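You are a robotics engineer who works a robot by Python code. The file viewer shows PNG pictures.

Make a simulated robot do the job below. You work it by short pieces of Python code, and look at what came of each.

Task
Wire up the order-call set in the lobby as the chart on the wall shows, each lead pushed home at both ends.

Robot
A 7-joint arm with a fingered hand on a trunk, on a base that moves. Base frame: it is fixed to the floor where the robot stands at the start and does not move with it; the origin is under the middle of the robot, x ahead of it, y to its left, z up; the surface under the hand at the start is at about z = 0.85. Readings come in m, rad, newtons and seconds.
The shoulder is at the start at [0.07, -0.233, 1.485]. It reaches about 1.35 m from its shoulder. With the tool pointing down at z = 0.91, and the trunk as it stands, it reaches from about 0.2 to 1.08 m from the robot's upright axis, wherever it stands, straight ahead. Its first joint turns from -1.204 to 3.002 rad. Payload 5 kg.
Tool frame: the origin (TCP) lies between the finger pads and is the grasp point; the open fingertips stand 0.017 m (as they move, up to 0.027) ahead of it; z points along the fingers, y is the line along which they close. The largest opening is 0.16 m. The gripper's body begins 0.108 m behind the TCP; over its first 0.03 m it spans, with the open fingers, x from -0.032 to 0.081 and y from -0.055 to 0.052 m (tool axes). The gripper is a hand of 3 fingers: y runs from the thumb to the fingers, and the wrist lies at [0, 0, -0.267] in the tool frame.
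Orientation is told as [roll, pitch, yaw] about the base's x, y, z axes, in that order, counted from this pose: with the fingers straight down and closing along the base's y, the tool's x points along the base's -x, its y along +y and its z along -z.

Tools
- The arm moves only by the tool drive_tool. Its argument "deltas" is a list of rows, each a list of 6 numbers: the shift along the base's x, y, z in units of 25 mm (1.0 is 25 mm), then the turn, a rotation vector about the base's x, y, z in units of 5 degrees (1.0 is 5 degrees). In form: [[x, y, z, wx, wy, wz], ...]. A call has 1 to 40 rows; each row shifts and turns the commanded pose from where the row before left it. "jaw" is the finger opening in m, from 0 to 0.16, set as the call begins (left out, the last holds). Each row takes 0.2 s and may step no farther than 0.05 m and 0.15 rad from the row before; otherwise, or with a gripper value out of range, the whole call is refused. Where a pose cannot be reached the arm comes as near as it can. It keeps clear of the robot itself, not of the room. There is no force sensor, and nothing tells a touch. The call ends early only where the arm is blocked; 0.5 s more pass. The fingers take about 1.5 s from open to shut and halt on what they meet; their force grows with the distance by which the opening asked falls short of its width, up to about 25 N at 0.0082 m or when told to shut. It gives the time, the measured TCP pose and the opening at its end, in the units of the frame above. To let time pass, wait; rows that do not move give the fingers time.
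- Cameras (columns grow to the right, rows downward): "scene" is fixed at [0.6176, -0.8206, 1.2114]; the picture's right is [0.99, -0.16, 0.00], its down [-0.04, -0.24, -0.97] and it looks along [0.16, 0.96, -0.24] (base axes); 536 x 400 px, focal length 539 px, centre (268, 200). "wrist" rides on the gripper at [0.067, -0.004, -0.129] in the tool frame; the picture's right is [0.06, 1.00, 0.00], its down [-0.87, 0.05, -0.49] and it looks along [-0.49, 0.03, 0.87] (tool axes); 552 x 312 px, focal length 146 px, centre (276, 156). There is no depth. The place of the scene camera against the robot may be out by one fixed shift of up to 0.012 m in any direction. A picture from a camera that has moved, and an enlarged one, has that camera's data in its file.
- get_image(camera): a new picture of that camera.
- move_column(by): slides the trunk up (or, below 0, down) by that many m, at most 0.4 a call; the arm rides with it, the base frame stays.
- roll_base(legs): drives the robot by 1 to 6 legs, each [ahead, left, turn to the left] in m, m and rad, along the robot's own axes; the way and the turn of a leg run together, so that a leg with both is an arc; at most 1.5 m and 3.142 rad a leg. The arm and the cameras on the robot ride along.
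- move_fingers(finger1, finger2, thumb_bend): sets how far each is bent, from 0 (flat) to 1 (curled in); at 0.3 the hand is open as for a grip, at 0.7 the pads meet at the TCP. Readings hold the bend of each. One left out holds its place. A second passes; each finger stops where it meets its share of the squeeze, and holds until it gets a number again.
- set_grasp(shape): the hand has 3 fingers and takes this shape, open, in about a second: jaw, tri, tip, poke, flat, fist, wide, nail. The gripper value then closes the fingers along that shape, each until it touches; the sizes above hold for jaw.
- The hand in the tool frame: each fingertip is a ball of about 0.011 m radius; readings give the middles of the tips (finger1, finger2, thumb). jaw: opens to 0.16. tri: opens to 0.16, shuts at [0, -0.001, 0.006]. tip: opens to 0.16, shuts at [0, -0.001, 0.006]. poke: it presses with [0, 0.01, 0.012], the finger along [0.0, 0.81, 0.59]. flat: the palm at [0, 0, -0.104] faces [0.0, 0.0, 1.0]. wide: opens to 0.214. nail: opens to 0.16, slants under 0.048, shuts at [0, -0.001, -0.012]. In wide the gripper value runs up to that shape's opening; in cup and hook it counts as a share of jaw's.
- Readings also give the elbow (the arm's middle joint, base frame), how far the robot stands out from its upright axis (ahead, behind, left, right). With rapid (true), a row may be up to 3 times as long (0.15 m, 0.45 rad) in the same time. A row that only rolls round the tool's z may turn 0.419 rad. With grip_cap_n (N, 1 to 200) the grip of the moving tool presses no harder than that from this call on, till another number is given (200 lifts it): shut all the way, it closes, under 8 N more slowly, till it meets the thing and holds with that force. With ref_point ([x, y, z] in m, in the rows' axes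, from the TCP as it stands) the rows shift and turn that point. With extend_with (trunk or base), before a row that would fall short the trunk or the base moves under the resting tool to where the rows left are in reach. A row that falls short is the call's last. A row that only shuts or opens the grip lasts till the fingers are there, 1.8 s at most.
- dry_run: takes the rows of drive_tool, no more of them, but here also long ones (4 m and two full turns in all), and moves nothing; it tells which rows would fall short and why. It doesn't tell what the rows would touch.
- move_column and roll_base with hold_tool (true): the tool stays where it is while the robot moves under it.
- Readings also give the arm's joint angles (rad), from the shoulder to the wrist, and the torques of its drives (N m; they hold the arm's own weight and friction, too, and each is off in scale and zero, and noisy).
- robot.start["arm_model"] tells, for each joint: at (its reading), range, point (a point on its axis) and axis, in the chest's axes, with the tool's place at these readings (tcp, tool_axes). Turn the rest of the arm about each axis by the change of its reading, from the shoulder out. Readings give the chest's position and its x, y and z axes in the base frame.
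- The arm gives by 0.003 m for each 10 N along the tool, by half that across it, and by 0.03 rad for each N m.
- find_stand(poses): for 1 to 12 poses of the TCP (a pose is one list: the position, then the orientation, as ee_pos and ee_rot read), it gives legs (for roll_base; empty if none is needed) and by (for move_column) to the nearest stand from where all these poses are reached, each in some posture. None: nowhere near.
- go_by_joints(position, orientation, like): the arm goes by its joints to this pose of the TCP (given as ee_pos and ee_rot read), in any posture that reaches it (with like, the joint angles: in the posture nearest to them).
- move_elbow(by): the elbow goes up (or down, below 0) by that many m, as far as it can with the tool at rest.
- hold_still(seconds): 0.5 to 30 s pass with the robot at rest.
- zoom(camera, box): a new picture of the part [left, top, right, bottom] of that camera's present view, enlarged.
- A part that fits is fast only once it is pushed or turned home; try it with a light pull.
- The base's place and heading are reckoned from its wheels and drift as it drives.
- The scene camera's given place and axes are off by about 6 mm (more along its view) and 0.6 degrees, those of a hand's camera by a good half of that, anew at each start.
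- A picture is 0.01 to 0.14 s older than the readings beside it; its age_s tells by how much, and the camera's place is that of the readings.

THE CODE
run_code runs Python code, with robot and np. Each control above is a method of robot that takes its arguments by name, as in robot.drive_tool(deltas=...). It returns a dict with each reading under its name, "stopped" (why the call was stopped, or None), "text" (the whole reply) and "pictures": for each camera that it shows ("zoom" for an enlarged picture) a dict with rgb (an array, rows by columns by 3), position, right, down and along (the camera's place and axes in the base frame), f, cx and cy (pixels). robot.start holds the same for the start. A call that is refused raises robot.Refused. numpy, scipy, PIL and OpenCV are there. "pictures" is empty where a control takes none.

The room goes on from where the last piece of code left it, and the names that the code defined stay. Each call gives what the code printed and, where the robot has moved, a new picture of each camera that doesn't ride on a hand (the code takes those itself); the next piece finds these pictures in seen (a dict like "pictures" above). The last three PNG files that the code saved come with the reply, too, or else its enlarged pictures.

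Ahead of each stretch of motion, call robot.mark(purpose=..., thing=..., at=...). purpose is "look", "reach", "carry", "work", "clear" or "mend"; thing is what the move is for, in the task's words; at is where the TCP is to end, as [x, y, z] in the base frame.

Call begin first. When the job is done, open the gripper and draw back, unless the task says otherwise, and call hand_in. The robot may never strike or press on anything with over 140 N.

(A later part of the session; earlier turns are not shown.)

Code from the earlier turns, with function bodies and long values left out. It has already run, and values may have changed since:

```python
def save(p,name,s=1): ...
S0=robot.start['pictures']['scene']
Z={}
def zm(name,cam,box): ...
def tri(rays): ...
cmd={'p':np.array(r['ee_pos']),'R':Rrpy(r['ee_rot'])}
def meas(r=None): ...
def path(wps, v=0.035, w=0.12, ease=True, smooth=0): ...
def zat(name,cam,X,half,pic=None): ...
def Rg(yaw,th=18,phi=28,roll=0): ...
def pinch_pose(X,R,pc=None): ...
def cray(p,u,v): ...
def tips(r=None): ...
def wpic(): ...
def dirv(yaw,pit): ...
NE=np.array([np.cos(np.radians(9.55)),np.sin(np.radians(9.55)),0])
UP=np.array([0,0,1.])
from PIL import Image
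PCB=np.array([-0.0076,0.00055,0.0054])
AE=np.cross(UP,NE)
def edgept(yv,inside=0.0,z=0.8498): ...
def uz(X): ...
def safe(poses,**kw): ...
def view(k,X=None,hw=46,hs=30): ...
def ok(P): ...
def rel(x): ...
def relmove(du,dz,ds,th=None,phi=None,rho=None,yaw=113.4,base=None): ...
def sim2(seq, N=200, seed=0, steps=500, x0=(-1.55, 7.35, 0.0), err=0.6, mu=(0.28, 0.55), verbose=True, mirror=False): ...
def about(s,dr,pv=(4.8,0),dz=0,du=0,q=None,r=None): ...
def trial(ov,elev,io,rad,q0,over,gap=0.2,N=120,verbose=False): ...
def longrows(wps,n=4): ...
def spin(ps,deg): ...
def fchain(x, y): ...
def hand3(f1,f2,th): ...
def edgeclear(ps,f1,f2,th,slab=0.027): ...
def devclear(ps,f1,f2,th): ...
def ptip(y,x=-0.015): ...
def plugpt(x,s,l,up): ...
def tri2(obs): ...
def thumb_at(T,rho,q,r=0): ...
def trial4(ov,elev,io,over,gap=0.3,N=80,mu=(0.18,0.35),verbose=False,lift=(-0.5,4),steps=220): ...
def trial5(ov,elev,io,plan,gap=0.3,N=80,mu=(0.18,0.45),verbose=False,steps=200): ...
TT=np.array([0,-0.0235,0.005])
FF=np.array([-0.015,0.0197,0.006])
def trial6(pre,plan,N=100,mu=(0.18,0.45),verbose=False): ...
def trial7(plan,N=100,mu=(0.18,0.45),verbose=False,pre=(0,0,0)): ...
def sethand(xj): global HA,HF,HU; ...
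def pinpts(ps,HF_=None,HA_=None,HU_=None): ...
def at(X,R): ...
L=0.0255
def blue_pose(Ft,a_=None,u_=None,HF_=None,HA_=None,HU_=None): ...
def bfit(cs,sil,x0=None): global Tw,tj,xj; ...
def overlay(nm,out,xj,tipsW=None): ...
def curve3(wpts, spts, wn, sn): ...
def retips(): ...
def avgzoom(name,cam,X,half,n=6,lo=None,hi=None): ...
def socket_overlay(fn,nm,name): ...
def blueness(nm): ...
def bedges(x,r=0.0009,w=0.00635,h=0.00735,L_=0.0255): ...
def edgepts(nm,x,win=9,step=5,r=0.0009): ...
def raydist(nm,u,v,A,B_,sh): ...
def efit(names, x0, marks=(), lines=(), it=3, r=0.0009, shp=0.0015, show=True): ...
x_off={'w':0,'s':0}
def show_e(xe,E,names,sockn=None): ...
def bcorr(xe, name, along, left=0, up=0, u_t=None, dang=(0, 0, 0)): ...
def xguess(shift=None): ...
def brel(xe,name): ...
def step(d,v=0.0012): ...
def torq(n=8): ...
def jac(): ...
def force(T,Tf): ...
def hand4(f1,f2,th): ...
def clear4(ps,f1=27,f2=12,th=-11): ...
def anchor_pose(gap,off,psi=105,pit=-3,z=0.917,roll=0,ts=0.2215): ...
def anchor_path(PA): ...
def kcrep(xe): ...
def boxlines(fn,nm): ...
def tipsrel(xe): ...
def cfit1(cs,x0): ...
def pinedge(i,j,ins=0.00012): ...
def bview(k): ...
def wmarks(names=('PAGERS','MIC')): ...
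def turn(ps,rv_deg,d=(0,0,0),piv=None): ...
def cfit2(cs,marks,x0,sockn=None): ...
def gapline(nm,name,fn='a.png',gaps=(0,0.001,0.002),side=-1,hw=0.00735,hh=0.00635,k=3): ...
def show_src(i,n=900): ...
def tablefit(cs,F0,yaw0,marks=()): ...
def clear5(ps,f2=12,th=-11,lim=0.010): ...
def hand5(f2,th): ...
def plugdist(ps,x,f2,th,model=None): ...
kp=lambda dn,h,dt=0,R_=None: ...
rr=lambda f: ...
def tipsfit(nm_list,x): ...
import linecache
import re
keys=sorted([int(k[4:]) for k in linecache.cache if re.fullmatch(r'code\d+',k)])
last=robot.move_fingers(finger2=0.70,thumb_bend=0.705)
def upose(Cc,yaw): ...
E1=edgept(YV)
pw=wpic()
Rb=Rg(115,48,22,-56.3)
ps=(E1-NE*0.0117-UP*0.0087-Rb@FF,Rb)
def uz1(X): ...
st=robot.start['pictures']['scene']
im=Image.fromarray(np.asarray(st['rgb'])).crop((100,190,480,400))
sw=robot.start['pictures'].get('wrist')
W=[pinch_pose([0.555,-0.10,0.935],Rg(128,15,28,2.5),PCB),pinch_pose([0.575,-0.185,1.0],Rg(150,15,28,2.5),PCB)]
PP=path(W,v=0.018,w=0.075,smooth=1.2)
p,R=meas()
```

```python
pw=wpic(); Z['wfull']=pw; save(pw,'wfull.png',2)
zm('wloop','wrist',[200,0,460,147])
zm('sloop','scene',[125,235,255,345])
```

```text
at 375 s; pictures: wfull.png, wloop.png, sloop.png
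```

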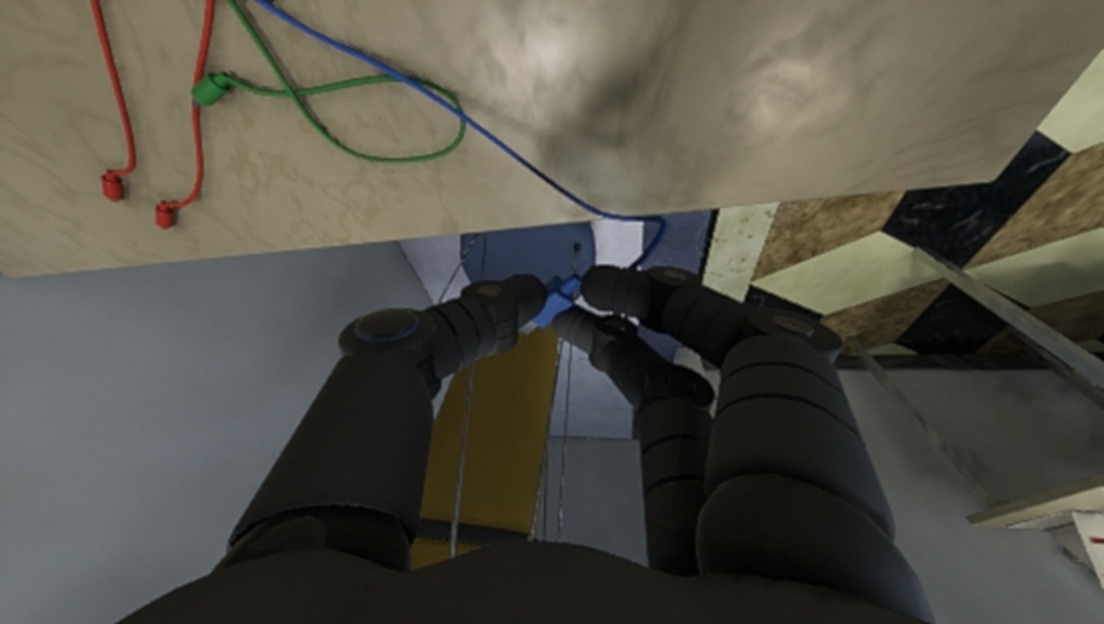

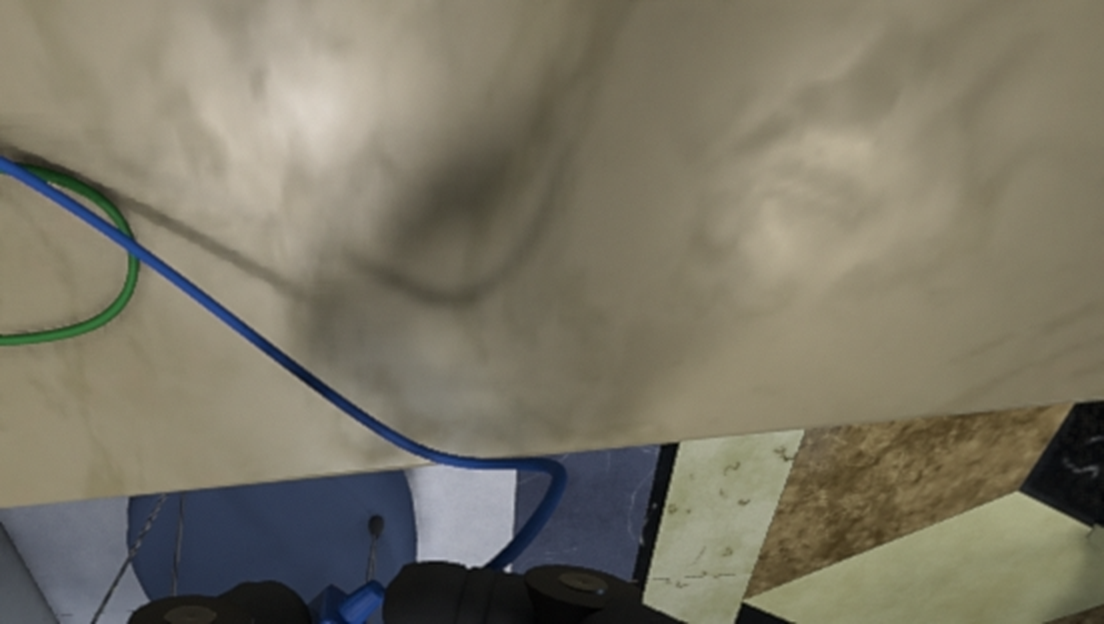

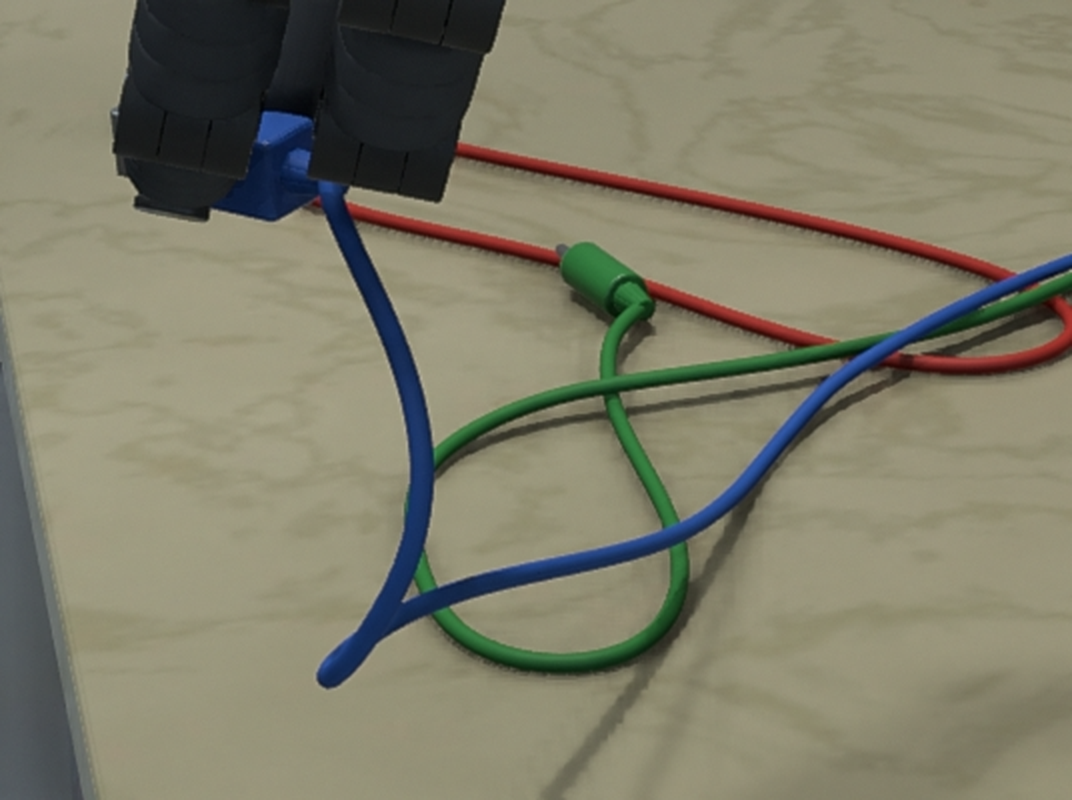

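```python
p,R=meas()
sp=[(335,195),(365,270),(400,350),(420,430),(422,500),(405,570),(375,630),(330,675),(370,635),(420,605),(500,580),(600,557),(680,537),(740,490),(800,420),(870,355)]
wp=np.array([(385,600),(440,600),(497,565),(530,530),(555,490),(550,466),(500,464),(440,457),(380,428),(300,372),(220,310),(130,245),(60,198),(0,162),(-150,85),(-300,10)],float)
dense=np.concatenate([np.linspace(wp[i],wp[i+1],20,endpoint=False) for i in range(len(wp)-1)])
for s in sp:
    rs=cray('sloop',*s); T=[tri([rs,cray('wloop',*w)]) for w in dense]; d=np.array([sum(t[1]) for t in T])
    loc=[i for i in range(1,len(d)-1) if d[i]<=d[i-1] and d[i]<=d[i+1] and d[i]<0.006]
    print(s,[(i,np.round(T[i][0],3).tolist(),round(d[i]*1000,1)) for i in loc])
print(p+R@PCB)
```

```text
(335, 195) [(9, [0.59, -0.209, 0.994], np.float64(0.0))]
(365, 270) [(37, [0.595, -0.227, 0.987], np.float64(0.1))]
(400, 350) [(60, [0.6, -0.236, 0.977], np.float64(0.0))]
(420, 430) [(77, [0.603, -0.242, 0.965], np.float64(0.2)), (140, [0.604, -0.215, 0.953], np.float64(3.3))]
(422, 500) [(91, [0.603, -0.244, 0.954], np.float64(0.1)), (121, [0.603, -0.231, 0.948], np.float64(0.0)), (148, [0.602, -0.209, 0.938], np.float64(0.1))]
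(405, 570) [(98, [0.6, -0.246, 0.943], np.float64(0.1)), (105, [0.6, -0.243, 0.942], np.float64(0.1)), (158, [0.598, -0.201, 0.922], np.float64(0.0))]
(375, 630) [(95, [0.595, -0.249, 0.934], np.float64(0.1)), (112, [0.594, -0.241, 0.93], np.float64(0.1)), (154, [0.593, -0.205, 0.913], np.float64(0.1))]
(330, 675) [(83, [0.587, -0.253, 0.929], np.float64(0.0)), (140, [0.586, -0.219, 0.912], np.float64(0.8))]
(370, 635) [(94, [0.594, -0.249, 0.934], np.float64(0.1)), (115, [0.593, -0.239, 0.929], np.float64(0.0)), (152, [0.592, -0.207, 0.913], np.float64(0.0))]
(420, 605) [(100, [0.6, -0.247, 0.938], np.float64(3.7)), (168, [0.6, -0.188, 0.909], np.float64(0.1))]
(500, 580) [(189, [0.614, -0.16, 0.899], np.float64(0.2))]
(600, 557) [(216, [0.633, -0.121, 0.883], np.float64(0.2))]
(680, 537) [(250, [0.651, -0.08, 0.867], np.float64(0.1))]
(740, 490) [(273, [0.666, -0.038, 0.858], np.float64(0.1))]
(800, 420) [(293, [0.683, 0.006, 0.854], np.float64(0.1))]
(870, 355) []
[ 0.5744 -0.1867  1.0001]
at 375 s; pictures: none, as the robot has not moved
```

```python
W=[pinch_pose([0.572,-0.255,0.965],Rg(178,15,28,2.5),PCB),pinch_pose([0.573,-0.295,0.892],Rg(195,15,28,2.5),PCB)]
PP=path(W,v=0.018,w=0.09,smooth=1.2); print(len(PP),ok(PP), uz(np.array([0.573,-0.295,0.892])))
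robot.mark(purpose='mend',thing='blue lead: lay its cable on the counter without the loop',at=[float(v) for v in W[-1][0]])
r=safe(PP); print(np.round(last['joint angles'],2))
zm('sall','scene',[80,175,380,400])
pw=wpic(); Z['wfull']=pw; save(pw,'wfull.png',2)
```

```text
12 OK [   8.6   42.2 -136.1]
err mm [-0.4 -0.9  0.6] deg [0.27 0.38 0.11]
[ 1.65  0.68 -2.26  1.92 -1.14  0.04 -2.7 ]
at 378 s; pictures: scene, sall.png, wfull.png
```

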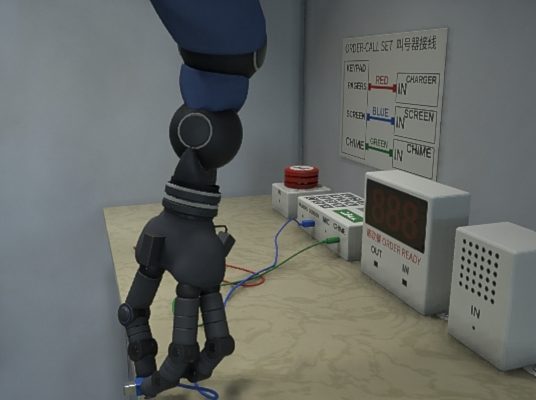

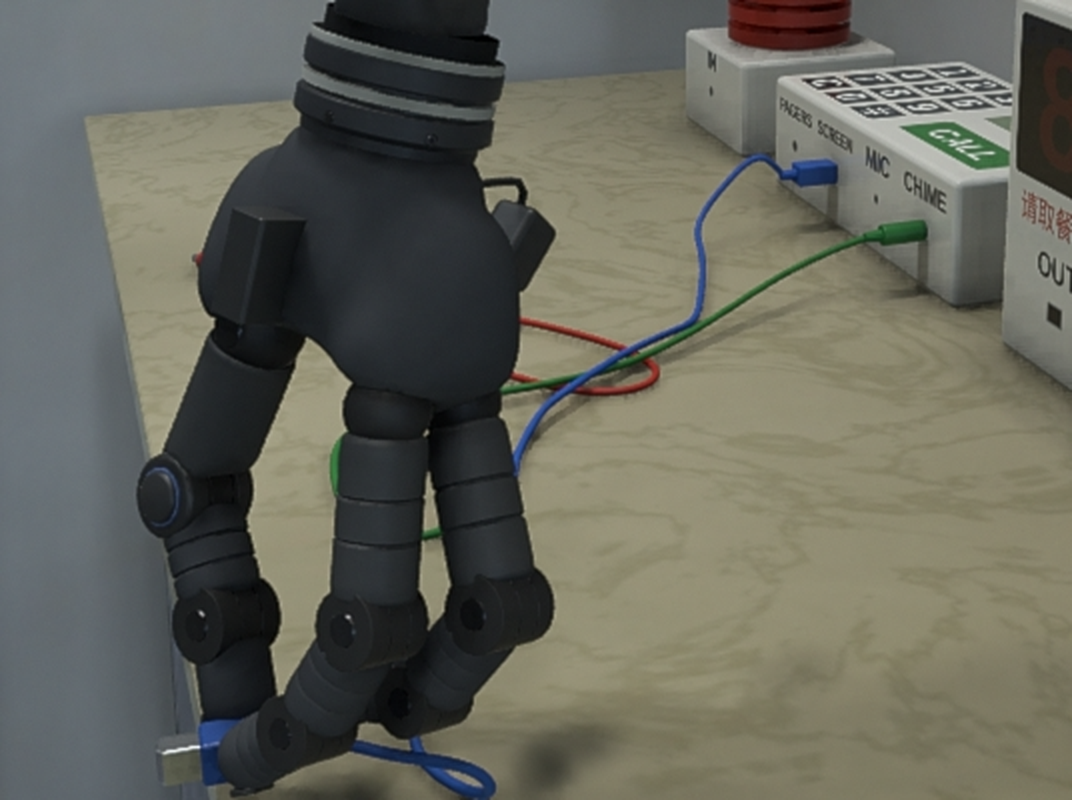

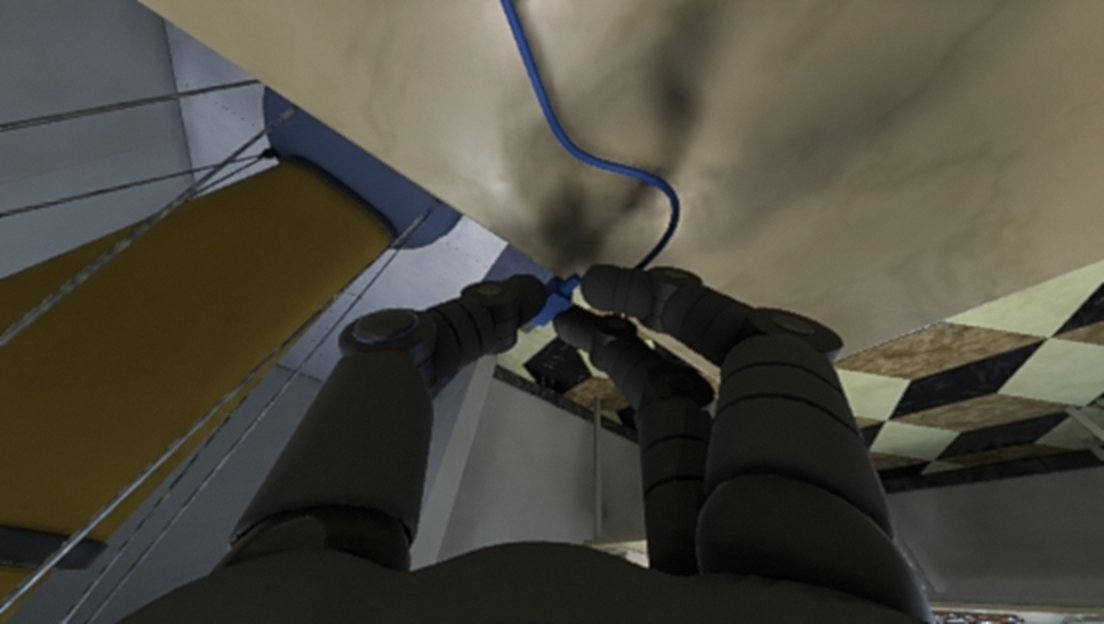

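```python
W=[pinch_pose(edgept(-0.275,0.010,0.876),Rg(170,15,28,2.5),PCB),pinch_pose(edgept(-0.235,0.006,0.873),Rg(142,15,28,2.5),PCB),pinch_pose(edgept(-0.185,0.004,0.872),Rg(121,15,28,2.5),PCB)]
PP=path(W,v=0.014,w=0.10,smooth=1.0); print(len(PP),ok(PP))
robot.mark(purpose='carry',thing='blue lead, second plug, to the counter edge',at=[float(v) for v in W[-1][0]])
r=safe(PP); print(np.round(last['joint angles'],2))
zm('sall','scene',[80,235,300,400])
pw=wpic(); Z['wfull']=pw; save(pw,'wfull.png',2)
p,R=meas(); zat('wj','wrist',p+R@PCB-UP*0.008,46)
```

```text
15 OK
err mm [-0.3 -1.6  0.9] deg [0.32 0.18 0.26]
[ 1.46  0.8  -2.04  2.   -0.98 -0.05 -1.47]
at 381 s; pictures: scene, sall.png, wfull.png, wj.png
```

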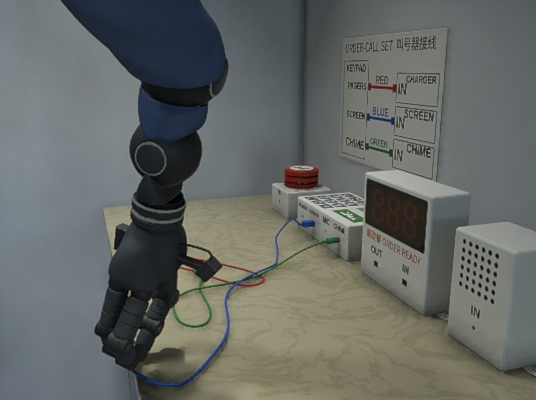

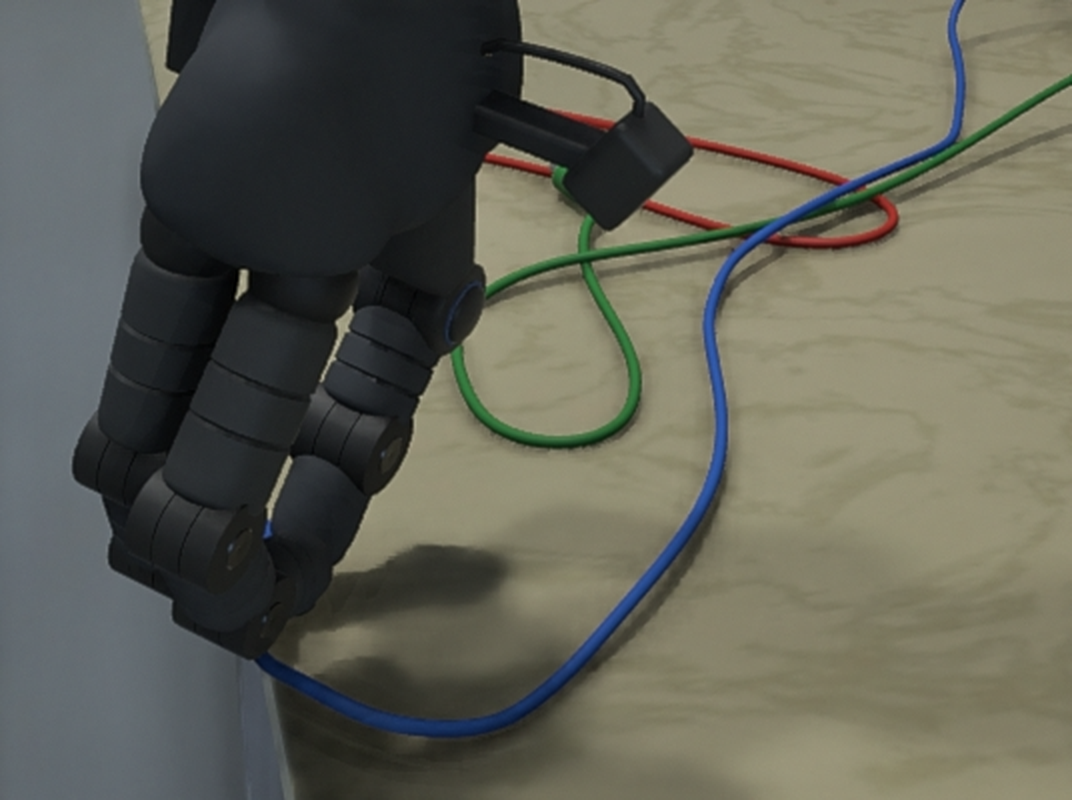

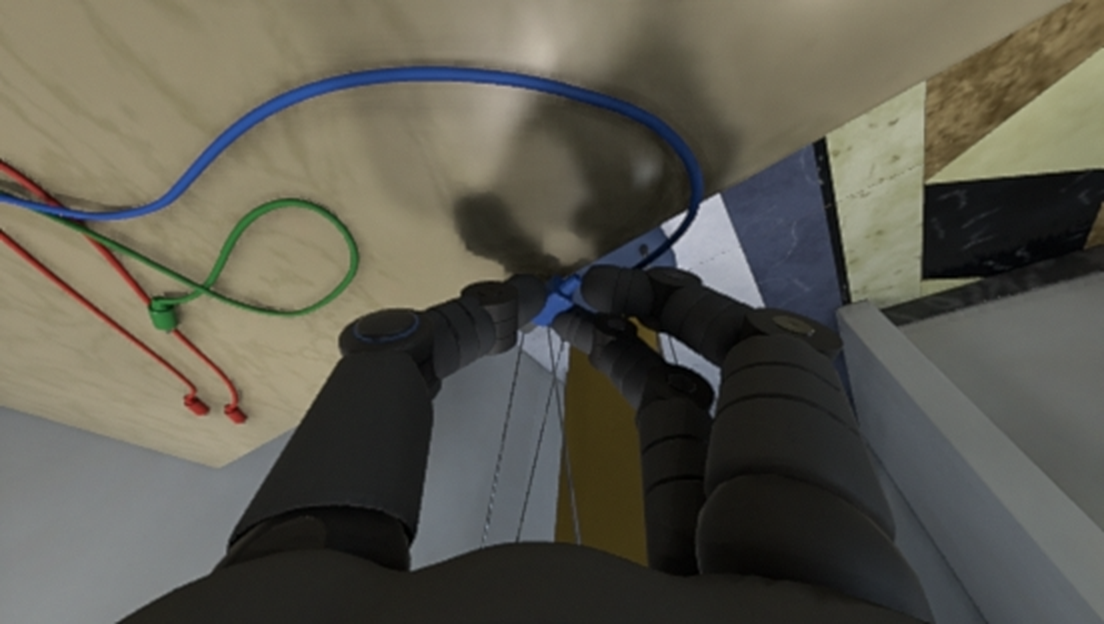

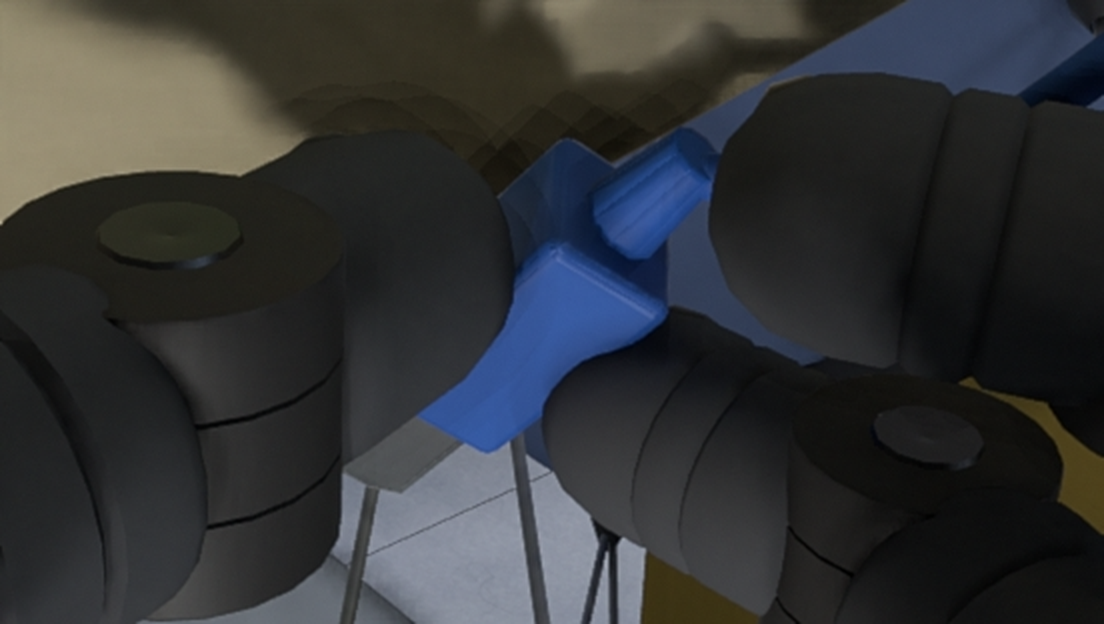

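```python
print(x_off)
cs=[('wj',L,-1,1,558,245),('wj',L,1,1,668,313),('wj',0,1,1,487,452),('wj',L,-1,-1,567,138),('wj',0,-1,1,418,413)]
p,R=meas(); xe=np.r_[np.zeros(6),0,0,0]; x0=xguess(np.zeros(3))
x1=cfit2(cs,[],x0); tipsrel(x1); print(uz(x1[:3]-dirv(x1[3],x1[4])*0.013))
avgzoom('wj','wrist',p+R@PCB-UP*0.008,46,n=4)
x2,E=efit(['wj'],x1,shp=0.0002); tipsrel(x2); print(uz(x2[:3]-dirv(x2[3],x2[4])*0.013))
avgzoom('sj','scene',p+R@PCB,36,n=3)
show_e(x2,E,['wj','sj'])
```

```text
{'w': 0, 's': 0}
rms 2.29 [115.    1.5  -5.1] [ 0. -0. -0.]
f1 n/u/s [-0.5 26.9 53.2]
f2 n/u/s [ 9.5 15.4 18.9]
th n/u/s [-19.9  15.2  17.2]
[ -3.6   6.7 -20.6]
n 30 rms 0.15 ang [112.6   1.7  -4.5] +- [ 7.9 14.7 10.4] shift [ 0.  0. -0.]
{('wj', (1, 1, 1), (0, 1, 1)): (6, -0.0), ('wj', (0, 1, 1), (0, -1, 1)): (11, 0.0), ('wj', (0, -1, -1), (1, -1, -1)): (13, -0.0)} [ 0.  0. -0.]
f1 n/u/s [ 2.  21.4 49. ]
f2 n/u/s [13.4  9.7 15.2]
th n/u/s [-15.9   9.8  12.2]
[  0.8  12.5 -24. ]
at 381 s; pictures: sj.png, a.png, b.png
```

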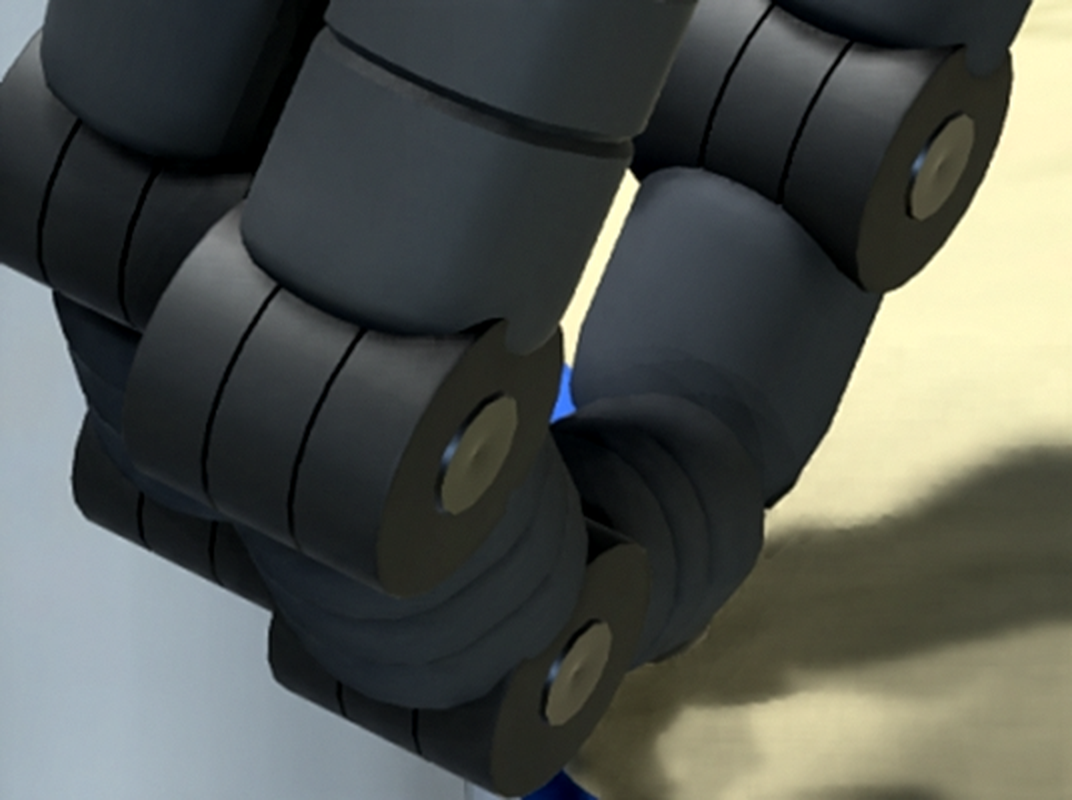

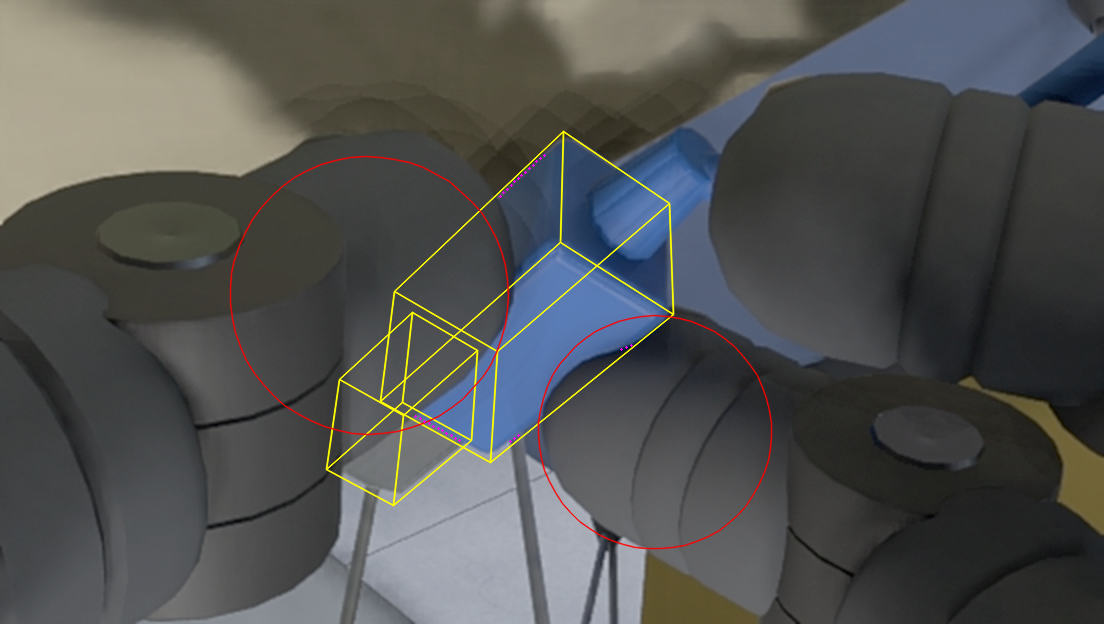

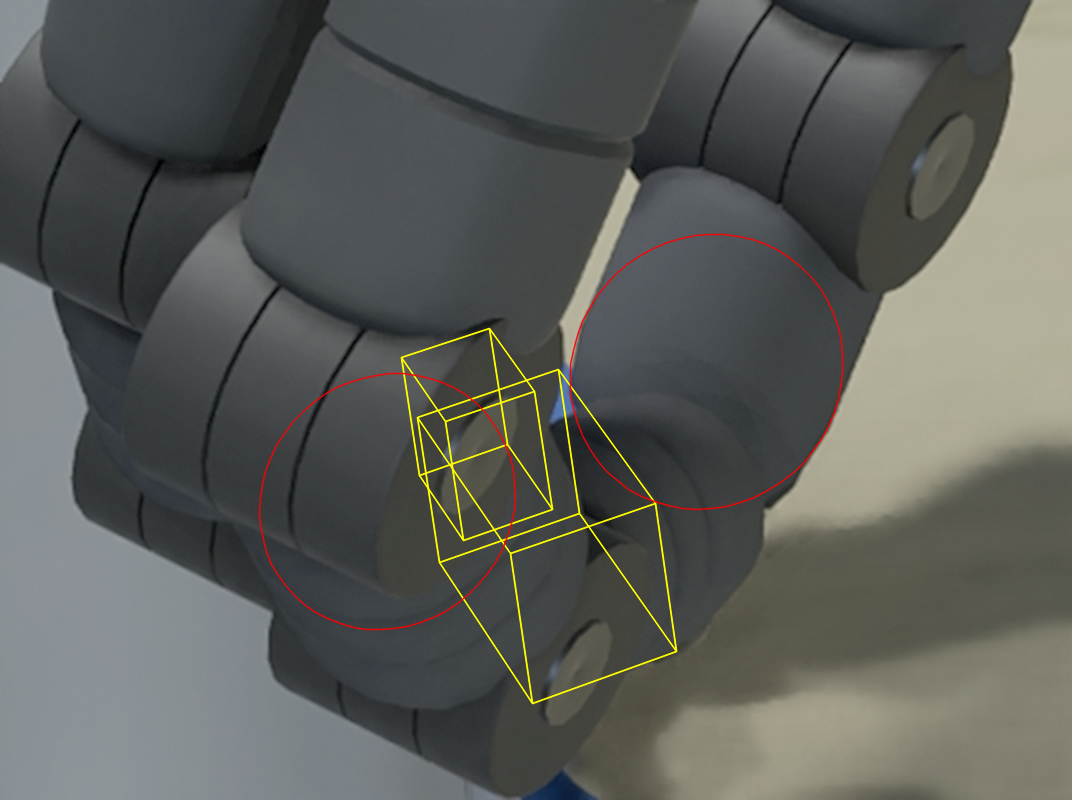

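```python
P=(cmd['p']+(NE*2.5-UP*5.3+AE*6)/1000,cmd['R'].copy())
robot.mark(purpose='carry',thing='blue lead, second plug, to the counter edge',at=[float(v) for v in P[0]])
r=safe(path([P],v=0.0025,w=0.05)); print(last['joint torques'])
last=robot.move_fingers(finger1=0.30); print(np.round(np.array(last['fingertips'])*1000,1).tolist(),last['bend'],last['joint torques'])
p,R=meas(); view('k',p+R@PCB-UP*0.008,hw=46,hs=30)
```

```text
err mm [-0.9 -0.9  1.5] deg [0.32 0.18 0.37]
[44.26, 1.64, 13.37, 5.64, 0.83, 0.12, 0.49]
[[15.3, 38.5, -1.7], [-14.7, 12.8, 8.1], [-0.8, -11.9, 4.4]] [0.57, 0.68, 0.7] [44.16, 4.11, 15.12, 4.02, 0.7, 0.24, 0.13]
f2 [-14.1  17.8 -27.7] th [25.5 18.7 -4.8] [13.3226 50.4546  8.1214] [ 1.46  0.78 -2.05  2.   -0.97 -0.05 -1.46]
at 387 s; pictures: scene, wk.png, sk.png
```

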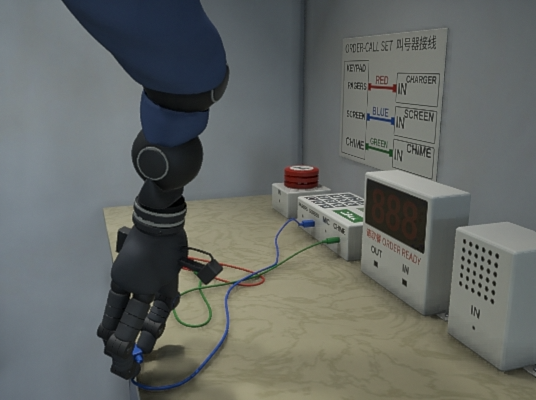

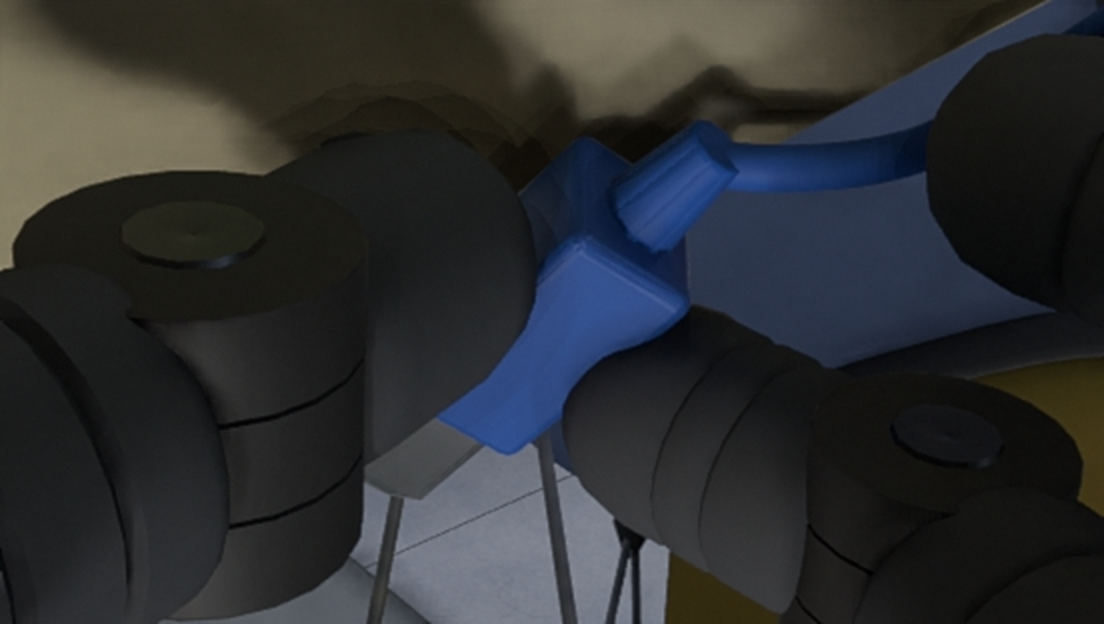

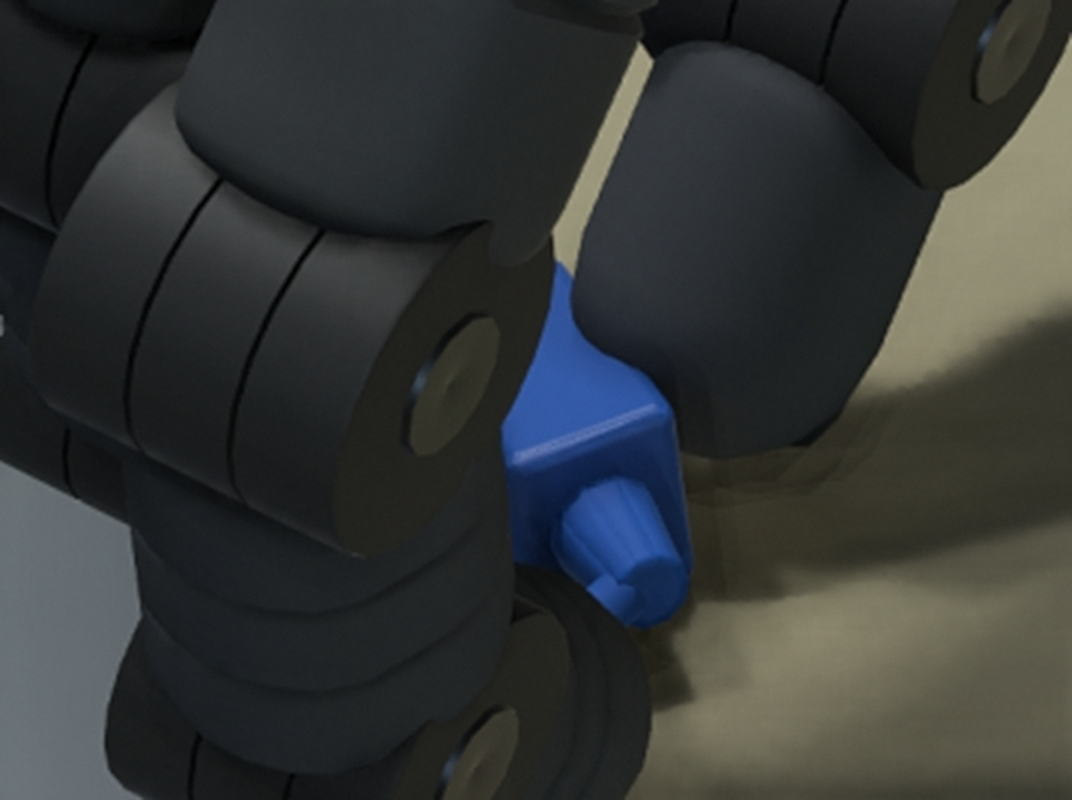

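```python
retips()
p,R=meas(); avgzoom('wk','wrist',p+R@PCB-UP*0.008,46,n=3); avgzoom('sk','scene',p+R@PCB-UP*0.008,30,n=3)
print(robot.get_image(camera='wrist')['text'][:400])
```

```text
tips [[14.9, 41.6, -1.2], [-15.2, 14.5, 7.6], [-0.2, -10.6, 4.5]]
taken
at 401 s; pictures: scene, wk.png, sk.png
```

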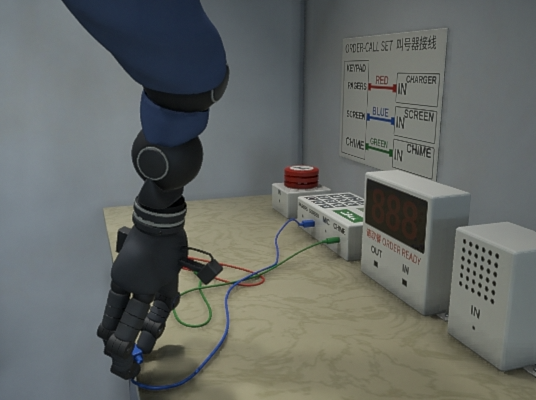

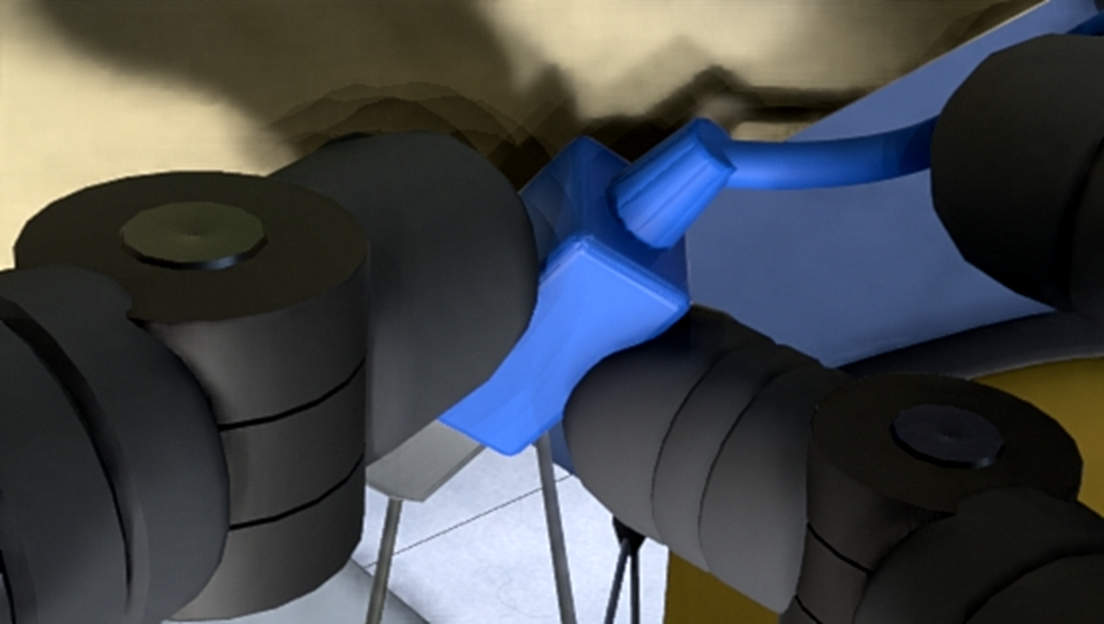

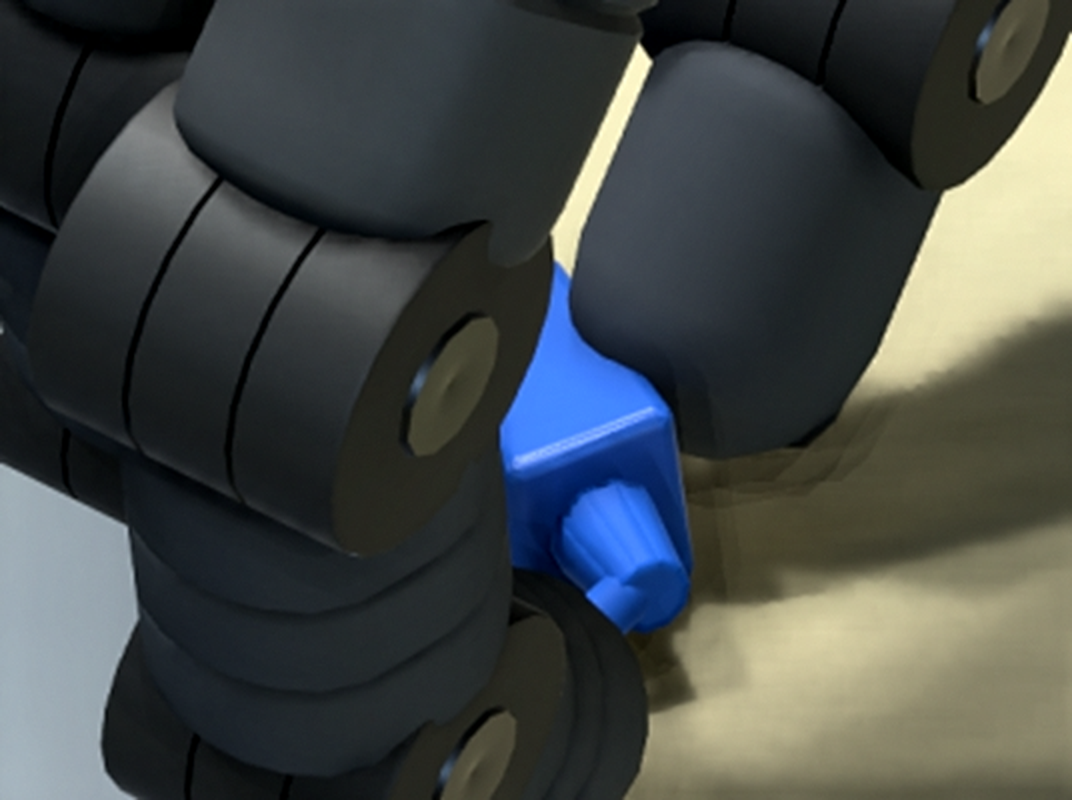

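```python
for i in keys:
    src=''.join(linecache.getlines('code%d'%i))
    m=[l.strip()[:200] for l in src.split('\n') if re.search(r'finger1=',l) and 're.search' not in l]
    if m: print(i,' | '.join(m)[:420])
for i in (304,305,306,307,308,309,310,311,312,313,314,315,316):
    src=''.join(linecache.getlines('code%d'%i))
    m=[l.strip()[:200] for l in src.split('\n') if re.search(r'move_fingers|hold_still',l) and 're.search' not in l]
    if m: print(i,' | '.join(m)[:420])
print(last['text'])
```

```text
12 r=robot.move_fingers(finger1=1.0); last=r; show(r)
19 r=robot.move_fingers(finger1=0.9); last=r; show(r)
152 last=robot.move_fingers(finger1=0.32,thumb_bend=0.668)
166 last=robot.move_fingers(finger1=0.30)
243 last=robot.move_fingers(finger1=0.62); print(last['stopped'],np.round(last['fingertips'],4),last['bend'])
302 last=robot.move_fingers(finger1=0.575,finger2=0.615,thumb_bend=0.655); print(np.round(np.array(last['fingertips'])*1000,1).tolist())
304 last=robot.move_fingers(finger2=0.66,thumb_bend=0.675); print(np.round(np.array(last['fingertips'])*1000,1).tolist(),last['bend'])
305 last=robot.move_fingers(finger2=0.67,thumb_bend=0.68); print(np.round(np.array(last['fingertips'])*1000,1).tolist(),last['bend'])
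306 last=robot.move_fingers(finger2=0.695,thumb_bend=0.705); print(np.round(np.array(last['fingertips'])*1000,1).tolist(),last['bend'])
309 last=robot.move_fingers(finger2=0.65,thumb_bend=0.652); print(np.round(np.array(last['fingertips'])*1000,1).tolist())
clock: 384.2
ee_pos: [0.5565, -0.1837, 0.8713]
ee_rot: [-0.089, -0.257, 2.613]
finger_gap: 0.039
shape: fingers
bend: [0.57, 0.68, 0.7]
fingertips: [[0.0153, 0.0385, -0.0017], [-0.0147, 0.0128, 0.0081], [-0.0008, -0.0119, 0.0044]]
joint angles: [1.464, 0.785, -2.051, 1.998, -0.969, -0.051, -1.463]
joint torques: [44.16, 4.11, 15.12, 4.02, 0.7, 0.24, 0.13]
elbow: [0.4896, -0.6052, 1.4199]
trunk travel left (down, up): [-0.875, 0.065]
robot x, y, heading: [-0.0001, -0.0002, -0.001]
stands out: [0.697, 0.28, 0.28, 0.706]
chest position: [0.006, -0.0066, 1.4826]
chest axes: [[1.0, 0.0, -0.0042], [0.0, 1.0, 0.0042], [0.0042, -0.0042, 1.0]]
at 401 s; pictures: none, as the robot has not moved
```

```python
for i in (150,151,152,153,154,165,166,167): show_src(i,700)
retips()
```

```text
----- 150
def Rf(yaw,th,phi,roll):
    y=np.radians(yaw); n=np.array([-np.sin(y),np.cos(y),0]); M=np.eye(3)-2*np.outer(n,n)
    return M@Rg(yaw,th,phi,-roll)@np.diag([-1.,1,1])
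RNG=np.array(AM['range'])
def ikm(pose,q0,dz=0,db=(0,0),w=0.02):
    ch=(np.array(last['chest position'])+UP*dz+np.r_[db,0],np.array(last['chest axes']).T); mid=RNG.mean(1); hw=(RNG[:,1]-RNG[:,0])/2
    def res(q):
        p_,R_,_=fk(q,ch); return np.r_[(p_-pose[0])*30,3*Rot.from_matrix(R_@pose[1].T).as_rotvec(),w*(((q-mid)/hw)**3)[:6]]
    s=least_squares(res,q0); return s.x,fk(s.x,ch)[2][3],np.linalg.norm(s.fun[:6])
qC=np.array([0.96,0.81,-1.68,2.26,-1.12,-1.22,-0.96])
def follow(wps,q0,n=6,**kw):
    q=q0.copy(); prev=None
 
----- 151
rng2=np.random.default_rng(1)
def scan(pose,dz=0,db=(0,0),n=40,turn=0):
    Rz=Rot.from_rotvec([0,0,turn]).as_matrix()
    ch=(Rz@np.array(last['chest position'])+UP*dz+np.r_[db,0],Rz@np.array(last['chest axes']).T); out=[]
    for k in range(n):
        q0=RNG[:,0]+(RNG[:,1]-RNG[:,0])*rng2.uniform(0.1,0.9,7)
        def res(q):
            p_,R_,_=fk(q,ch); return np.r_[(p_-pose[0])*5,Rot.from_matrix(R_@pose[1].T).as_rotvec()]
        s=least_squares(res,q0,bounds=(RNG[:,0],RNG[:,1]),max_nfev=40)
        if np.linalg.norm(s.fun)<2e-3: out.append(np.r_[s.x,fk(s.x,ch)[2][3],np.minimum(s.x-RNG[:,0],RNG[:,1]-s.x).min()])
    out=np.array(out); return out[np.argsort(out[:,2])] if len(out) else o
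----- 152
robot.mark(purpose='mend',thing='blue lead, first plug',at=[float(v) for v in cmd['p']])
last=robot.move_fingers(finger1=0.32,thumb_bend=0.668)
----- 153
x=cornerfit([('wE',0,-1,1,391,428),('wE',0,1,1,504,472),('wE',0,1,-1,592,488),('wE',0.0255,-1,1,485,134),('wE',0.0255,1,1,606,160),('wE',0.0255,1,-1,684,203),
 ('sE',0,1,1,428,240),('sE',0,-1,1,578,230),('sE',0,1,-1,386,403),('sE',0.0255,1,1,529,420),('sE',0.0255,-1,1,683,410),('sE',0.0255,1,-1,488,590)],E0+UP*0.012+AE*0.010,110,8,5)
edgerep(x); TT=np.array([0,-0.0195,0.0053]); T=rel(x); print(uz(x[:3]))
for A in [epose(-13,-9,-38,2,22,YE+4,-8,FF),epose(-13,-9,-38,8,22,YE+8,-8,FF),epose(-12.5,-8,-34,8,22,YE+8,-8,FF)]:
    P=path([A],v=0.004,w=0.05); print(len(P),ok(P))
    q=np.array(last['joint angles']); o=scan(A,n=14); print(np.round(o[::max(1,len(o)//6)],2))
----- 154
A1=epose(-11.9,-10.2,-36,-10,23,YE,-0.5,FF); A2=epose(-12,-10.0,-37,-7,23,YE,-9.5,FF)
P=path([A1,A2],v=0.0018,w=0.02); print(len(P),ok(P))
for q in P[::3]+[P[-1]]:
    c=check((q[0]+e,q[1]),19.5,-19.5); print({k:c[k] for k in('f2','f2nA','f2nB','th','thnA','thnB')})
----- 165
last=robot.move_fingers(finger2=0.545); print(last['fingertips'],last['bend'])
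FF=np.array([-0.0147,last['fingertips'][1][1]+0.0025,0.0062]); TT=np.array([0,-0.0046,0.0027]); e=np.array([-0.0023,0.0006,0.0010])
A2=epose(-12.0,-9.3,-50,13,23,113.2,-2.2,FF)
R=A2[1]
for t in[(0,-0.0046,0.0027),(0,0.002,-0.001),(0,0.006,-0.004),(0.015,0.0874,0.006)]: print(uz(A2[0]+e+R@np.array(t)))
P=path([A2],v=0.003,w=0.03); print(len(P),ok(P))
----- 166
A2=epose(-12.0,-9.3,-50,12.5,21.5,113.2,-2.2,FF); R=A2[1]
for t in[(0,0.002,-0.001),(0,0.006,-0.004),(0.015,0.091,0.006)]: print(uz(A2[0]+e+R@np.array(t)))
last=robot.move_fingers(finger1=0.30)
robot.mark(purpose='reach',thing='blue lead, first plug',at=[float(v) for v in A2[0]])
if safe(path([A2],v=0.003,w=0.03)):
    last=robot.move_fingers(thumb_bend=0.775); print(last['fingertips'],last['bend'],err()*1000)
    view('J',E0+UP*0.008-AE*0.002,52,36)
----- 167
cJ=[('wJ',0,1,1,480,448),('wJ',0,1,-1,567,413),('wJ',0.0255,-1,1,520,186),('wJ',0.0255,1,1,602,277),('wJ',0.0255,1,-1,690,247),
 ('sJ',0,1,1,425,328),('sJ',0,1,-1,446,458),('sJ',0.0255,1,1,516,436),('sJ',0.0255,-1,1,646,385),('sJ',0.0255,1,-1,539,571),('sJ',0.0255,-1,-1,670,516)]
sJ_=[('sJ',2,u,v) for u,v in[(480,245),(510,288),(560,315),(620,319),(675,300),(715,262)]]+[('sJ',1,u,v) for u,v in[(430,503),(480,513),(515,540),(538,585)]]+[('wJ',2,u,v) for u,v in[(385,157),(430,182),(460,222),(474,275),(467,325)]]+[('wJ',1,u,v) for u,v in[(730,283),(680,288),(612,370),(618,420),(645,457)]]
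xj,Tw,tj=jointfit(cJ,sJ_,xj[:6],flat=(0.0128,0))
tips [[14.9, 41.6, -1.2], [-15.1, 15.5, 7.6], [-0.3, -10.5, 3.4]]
at 409 s; pictures: scene
```

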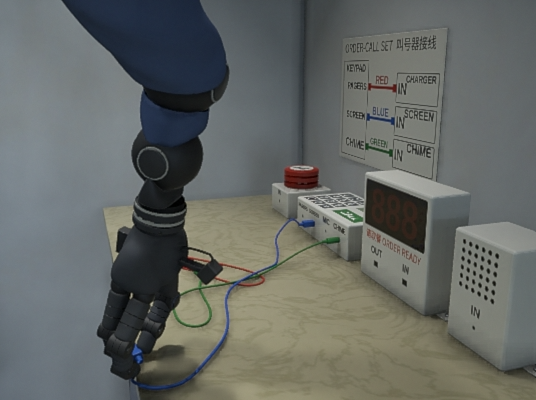

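```python
p,R=meas(); T=tips(); print([uz(t) for t in T])
zat('sf1','scene',T[0]-UP*0.008,34,S0)
zat('wf1','wrist',T[0]-UP*0.008,50)
```

```text
[array([ -5.2,  15.3, -64.4]), array([-11.6,  16.7, -24.1]), array([ 17. ,  19.2, -14.7])]
at 414 s; pictures: sf1.png, wf1.png
```

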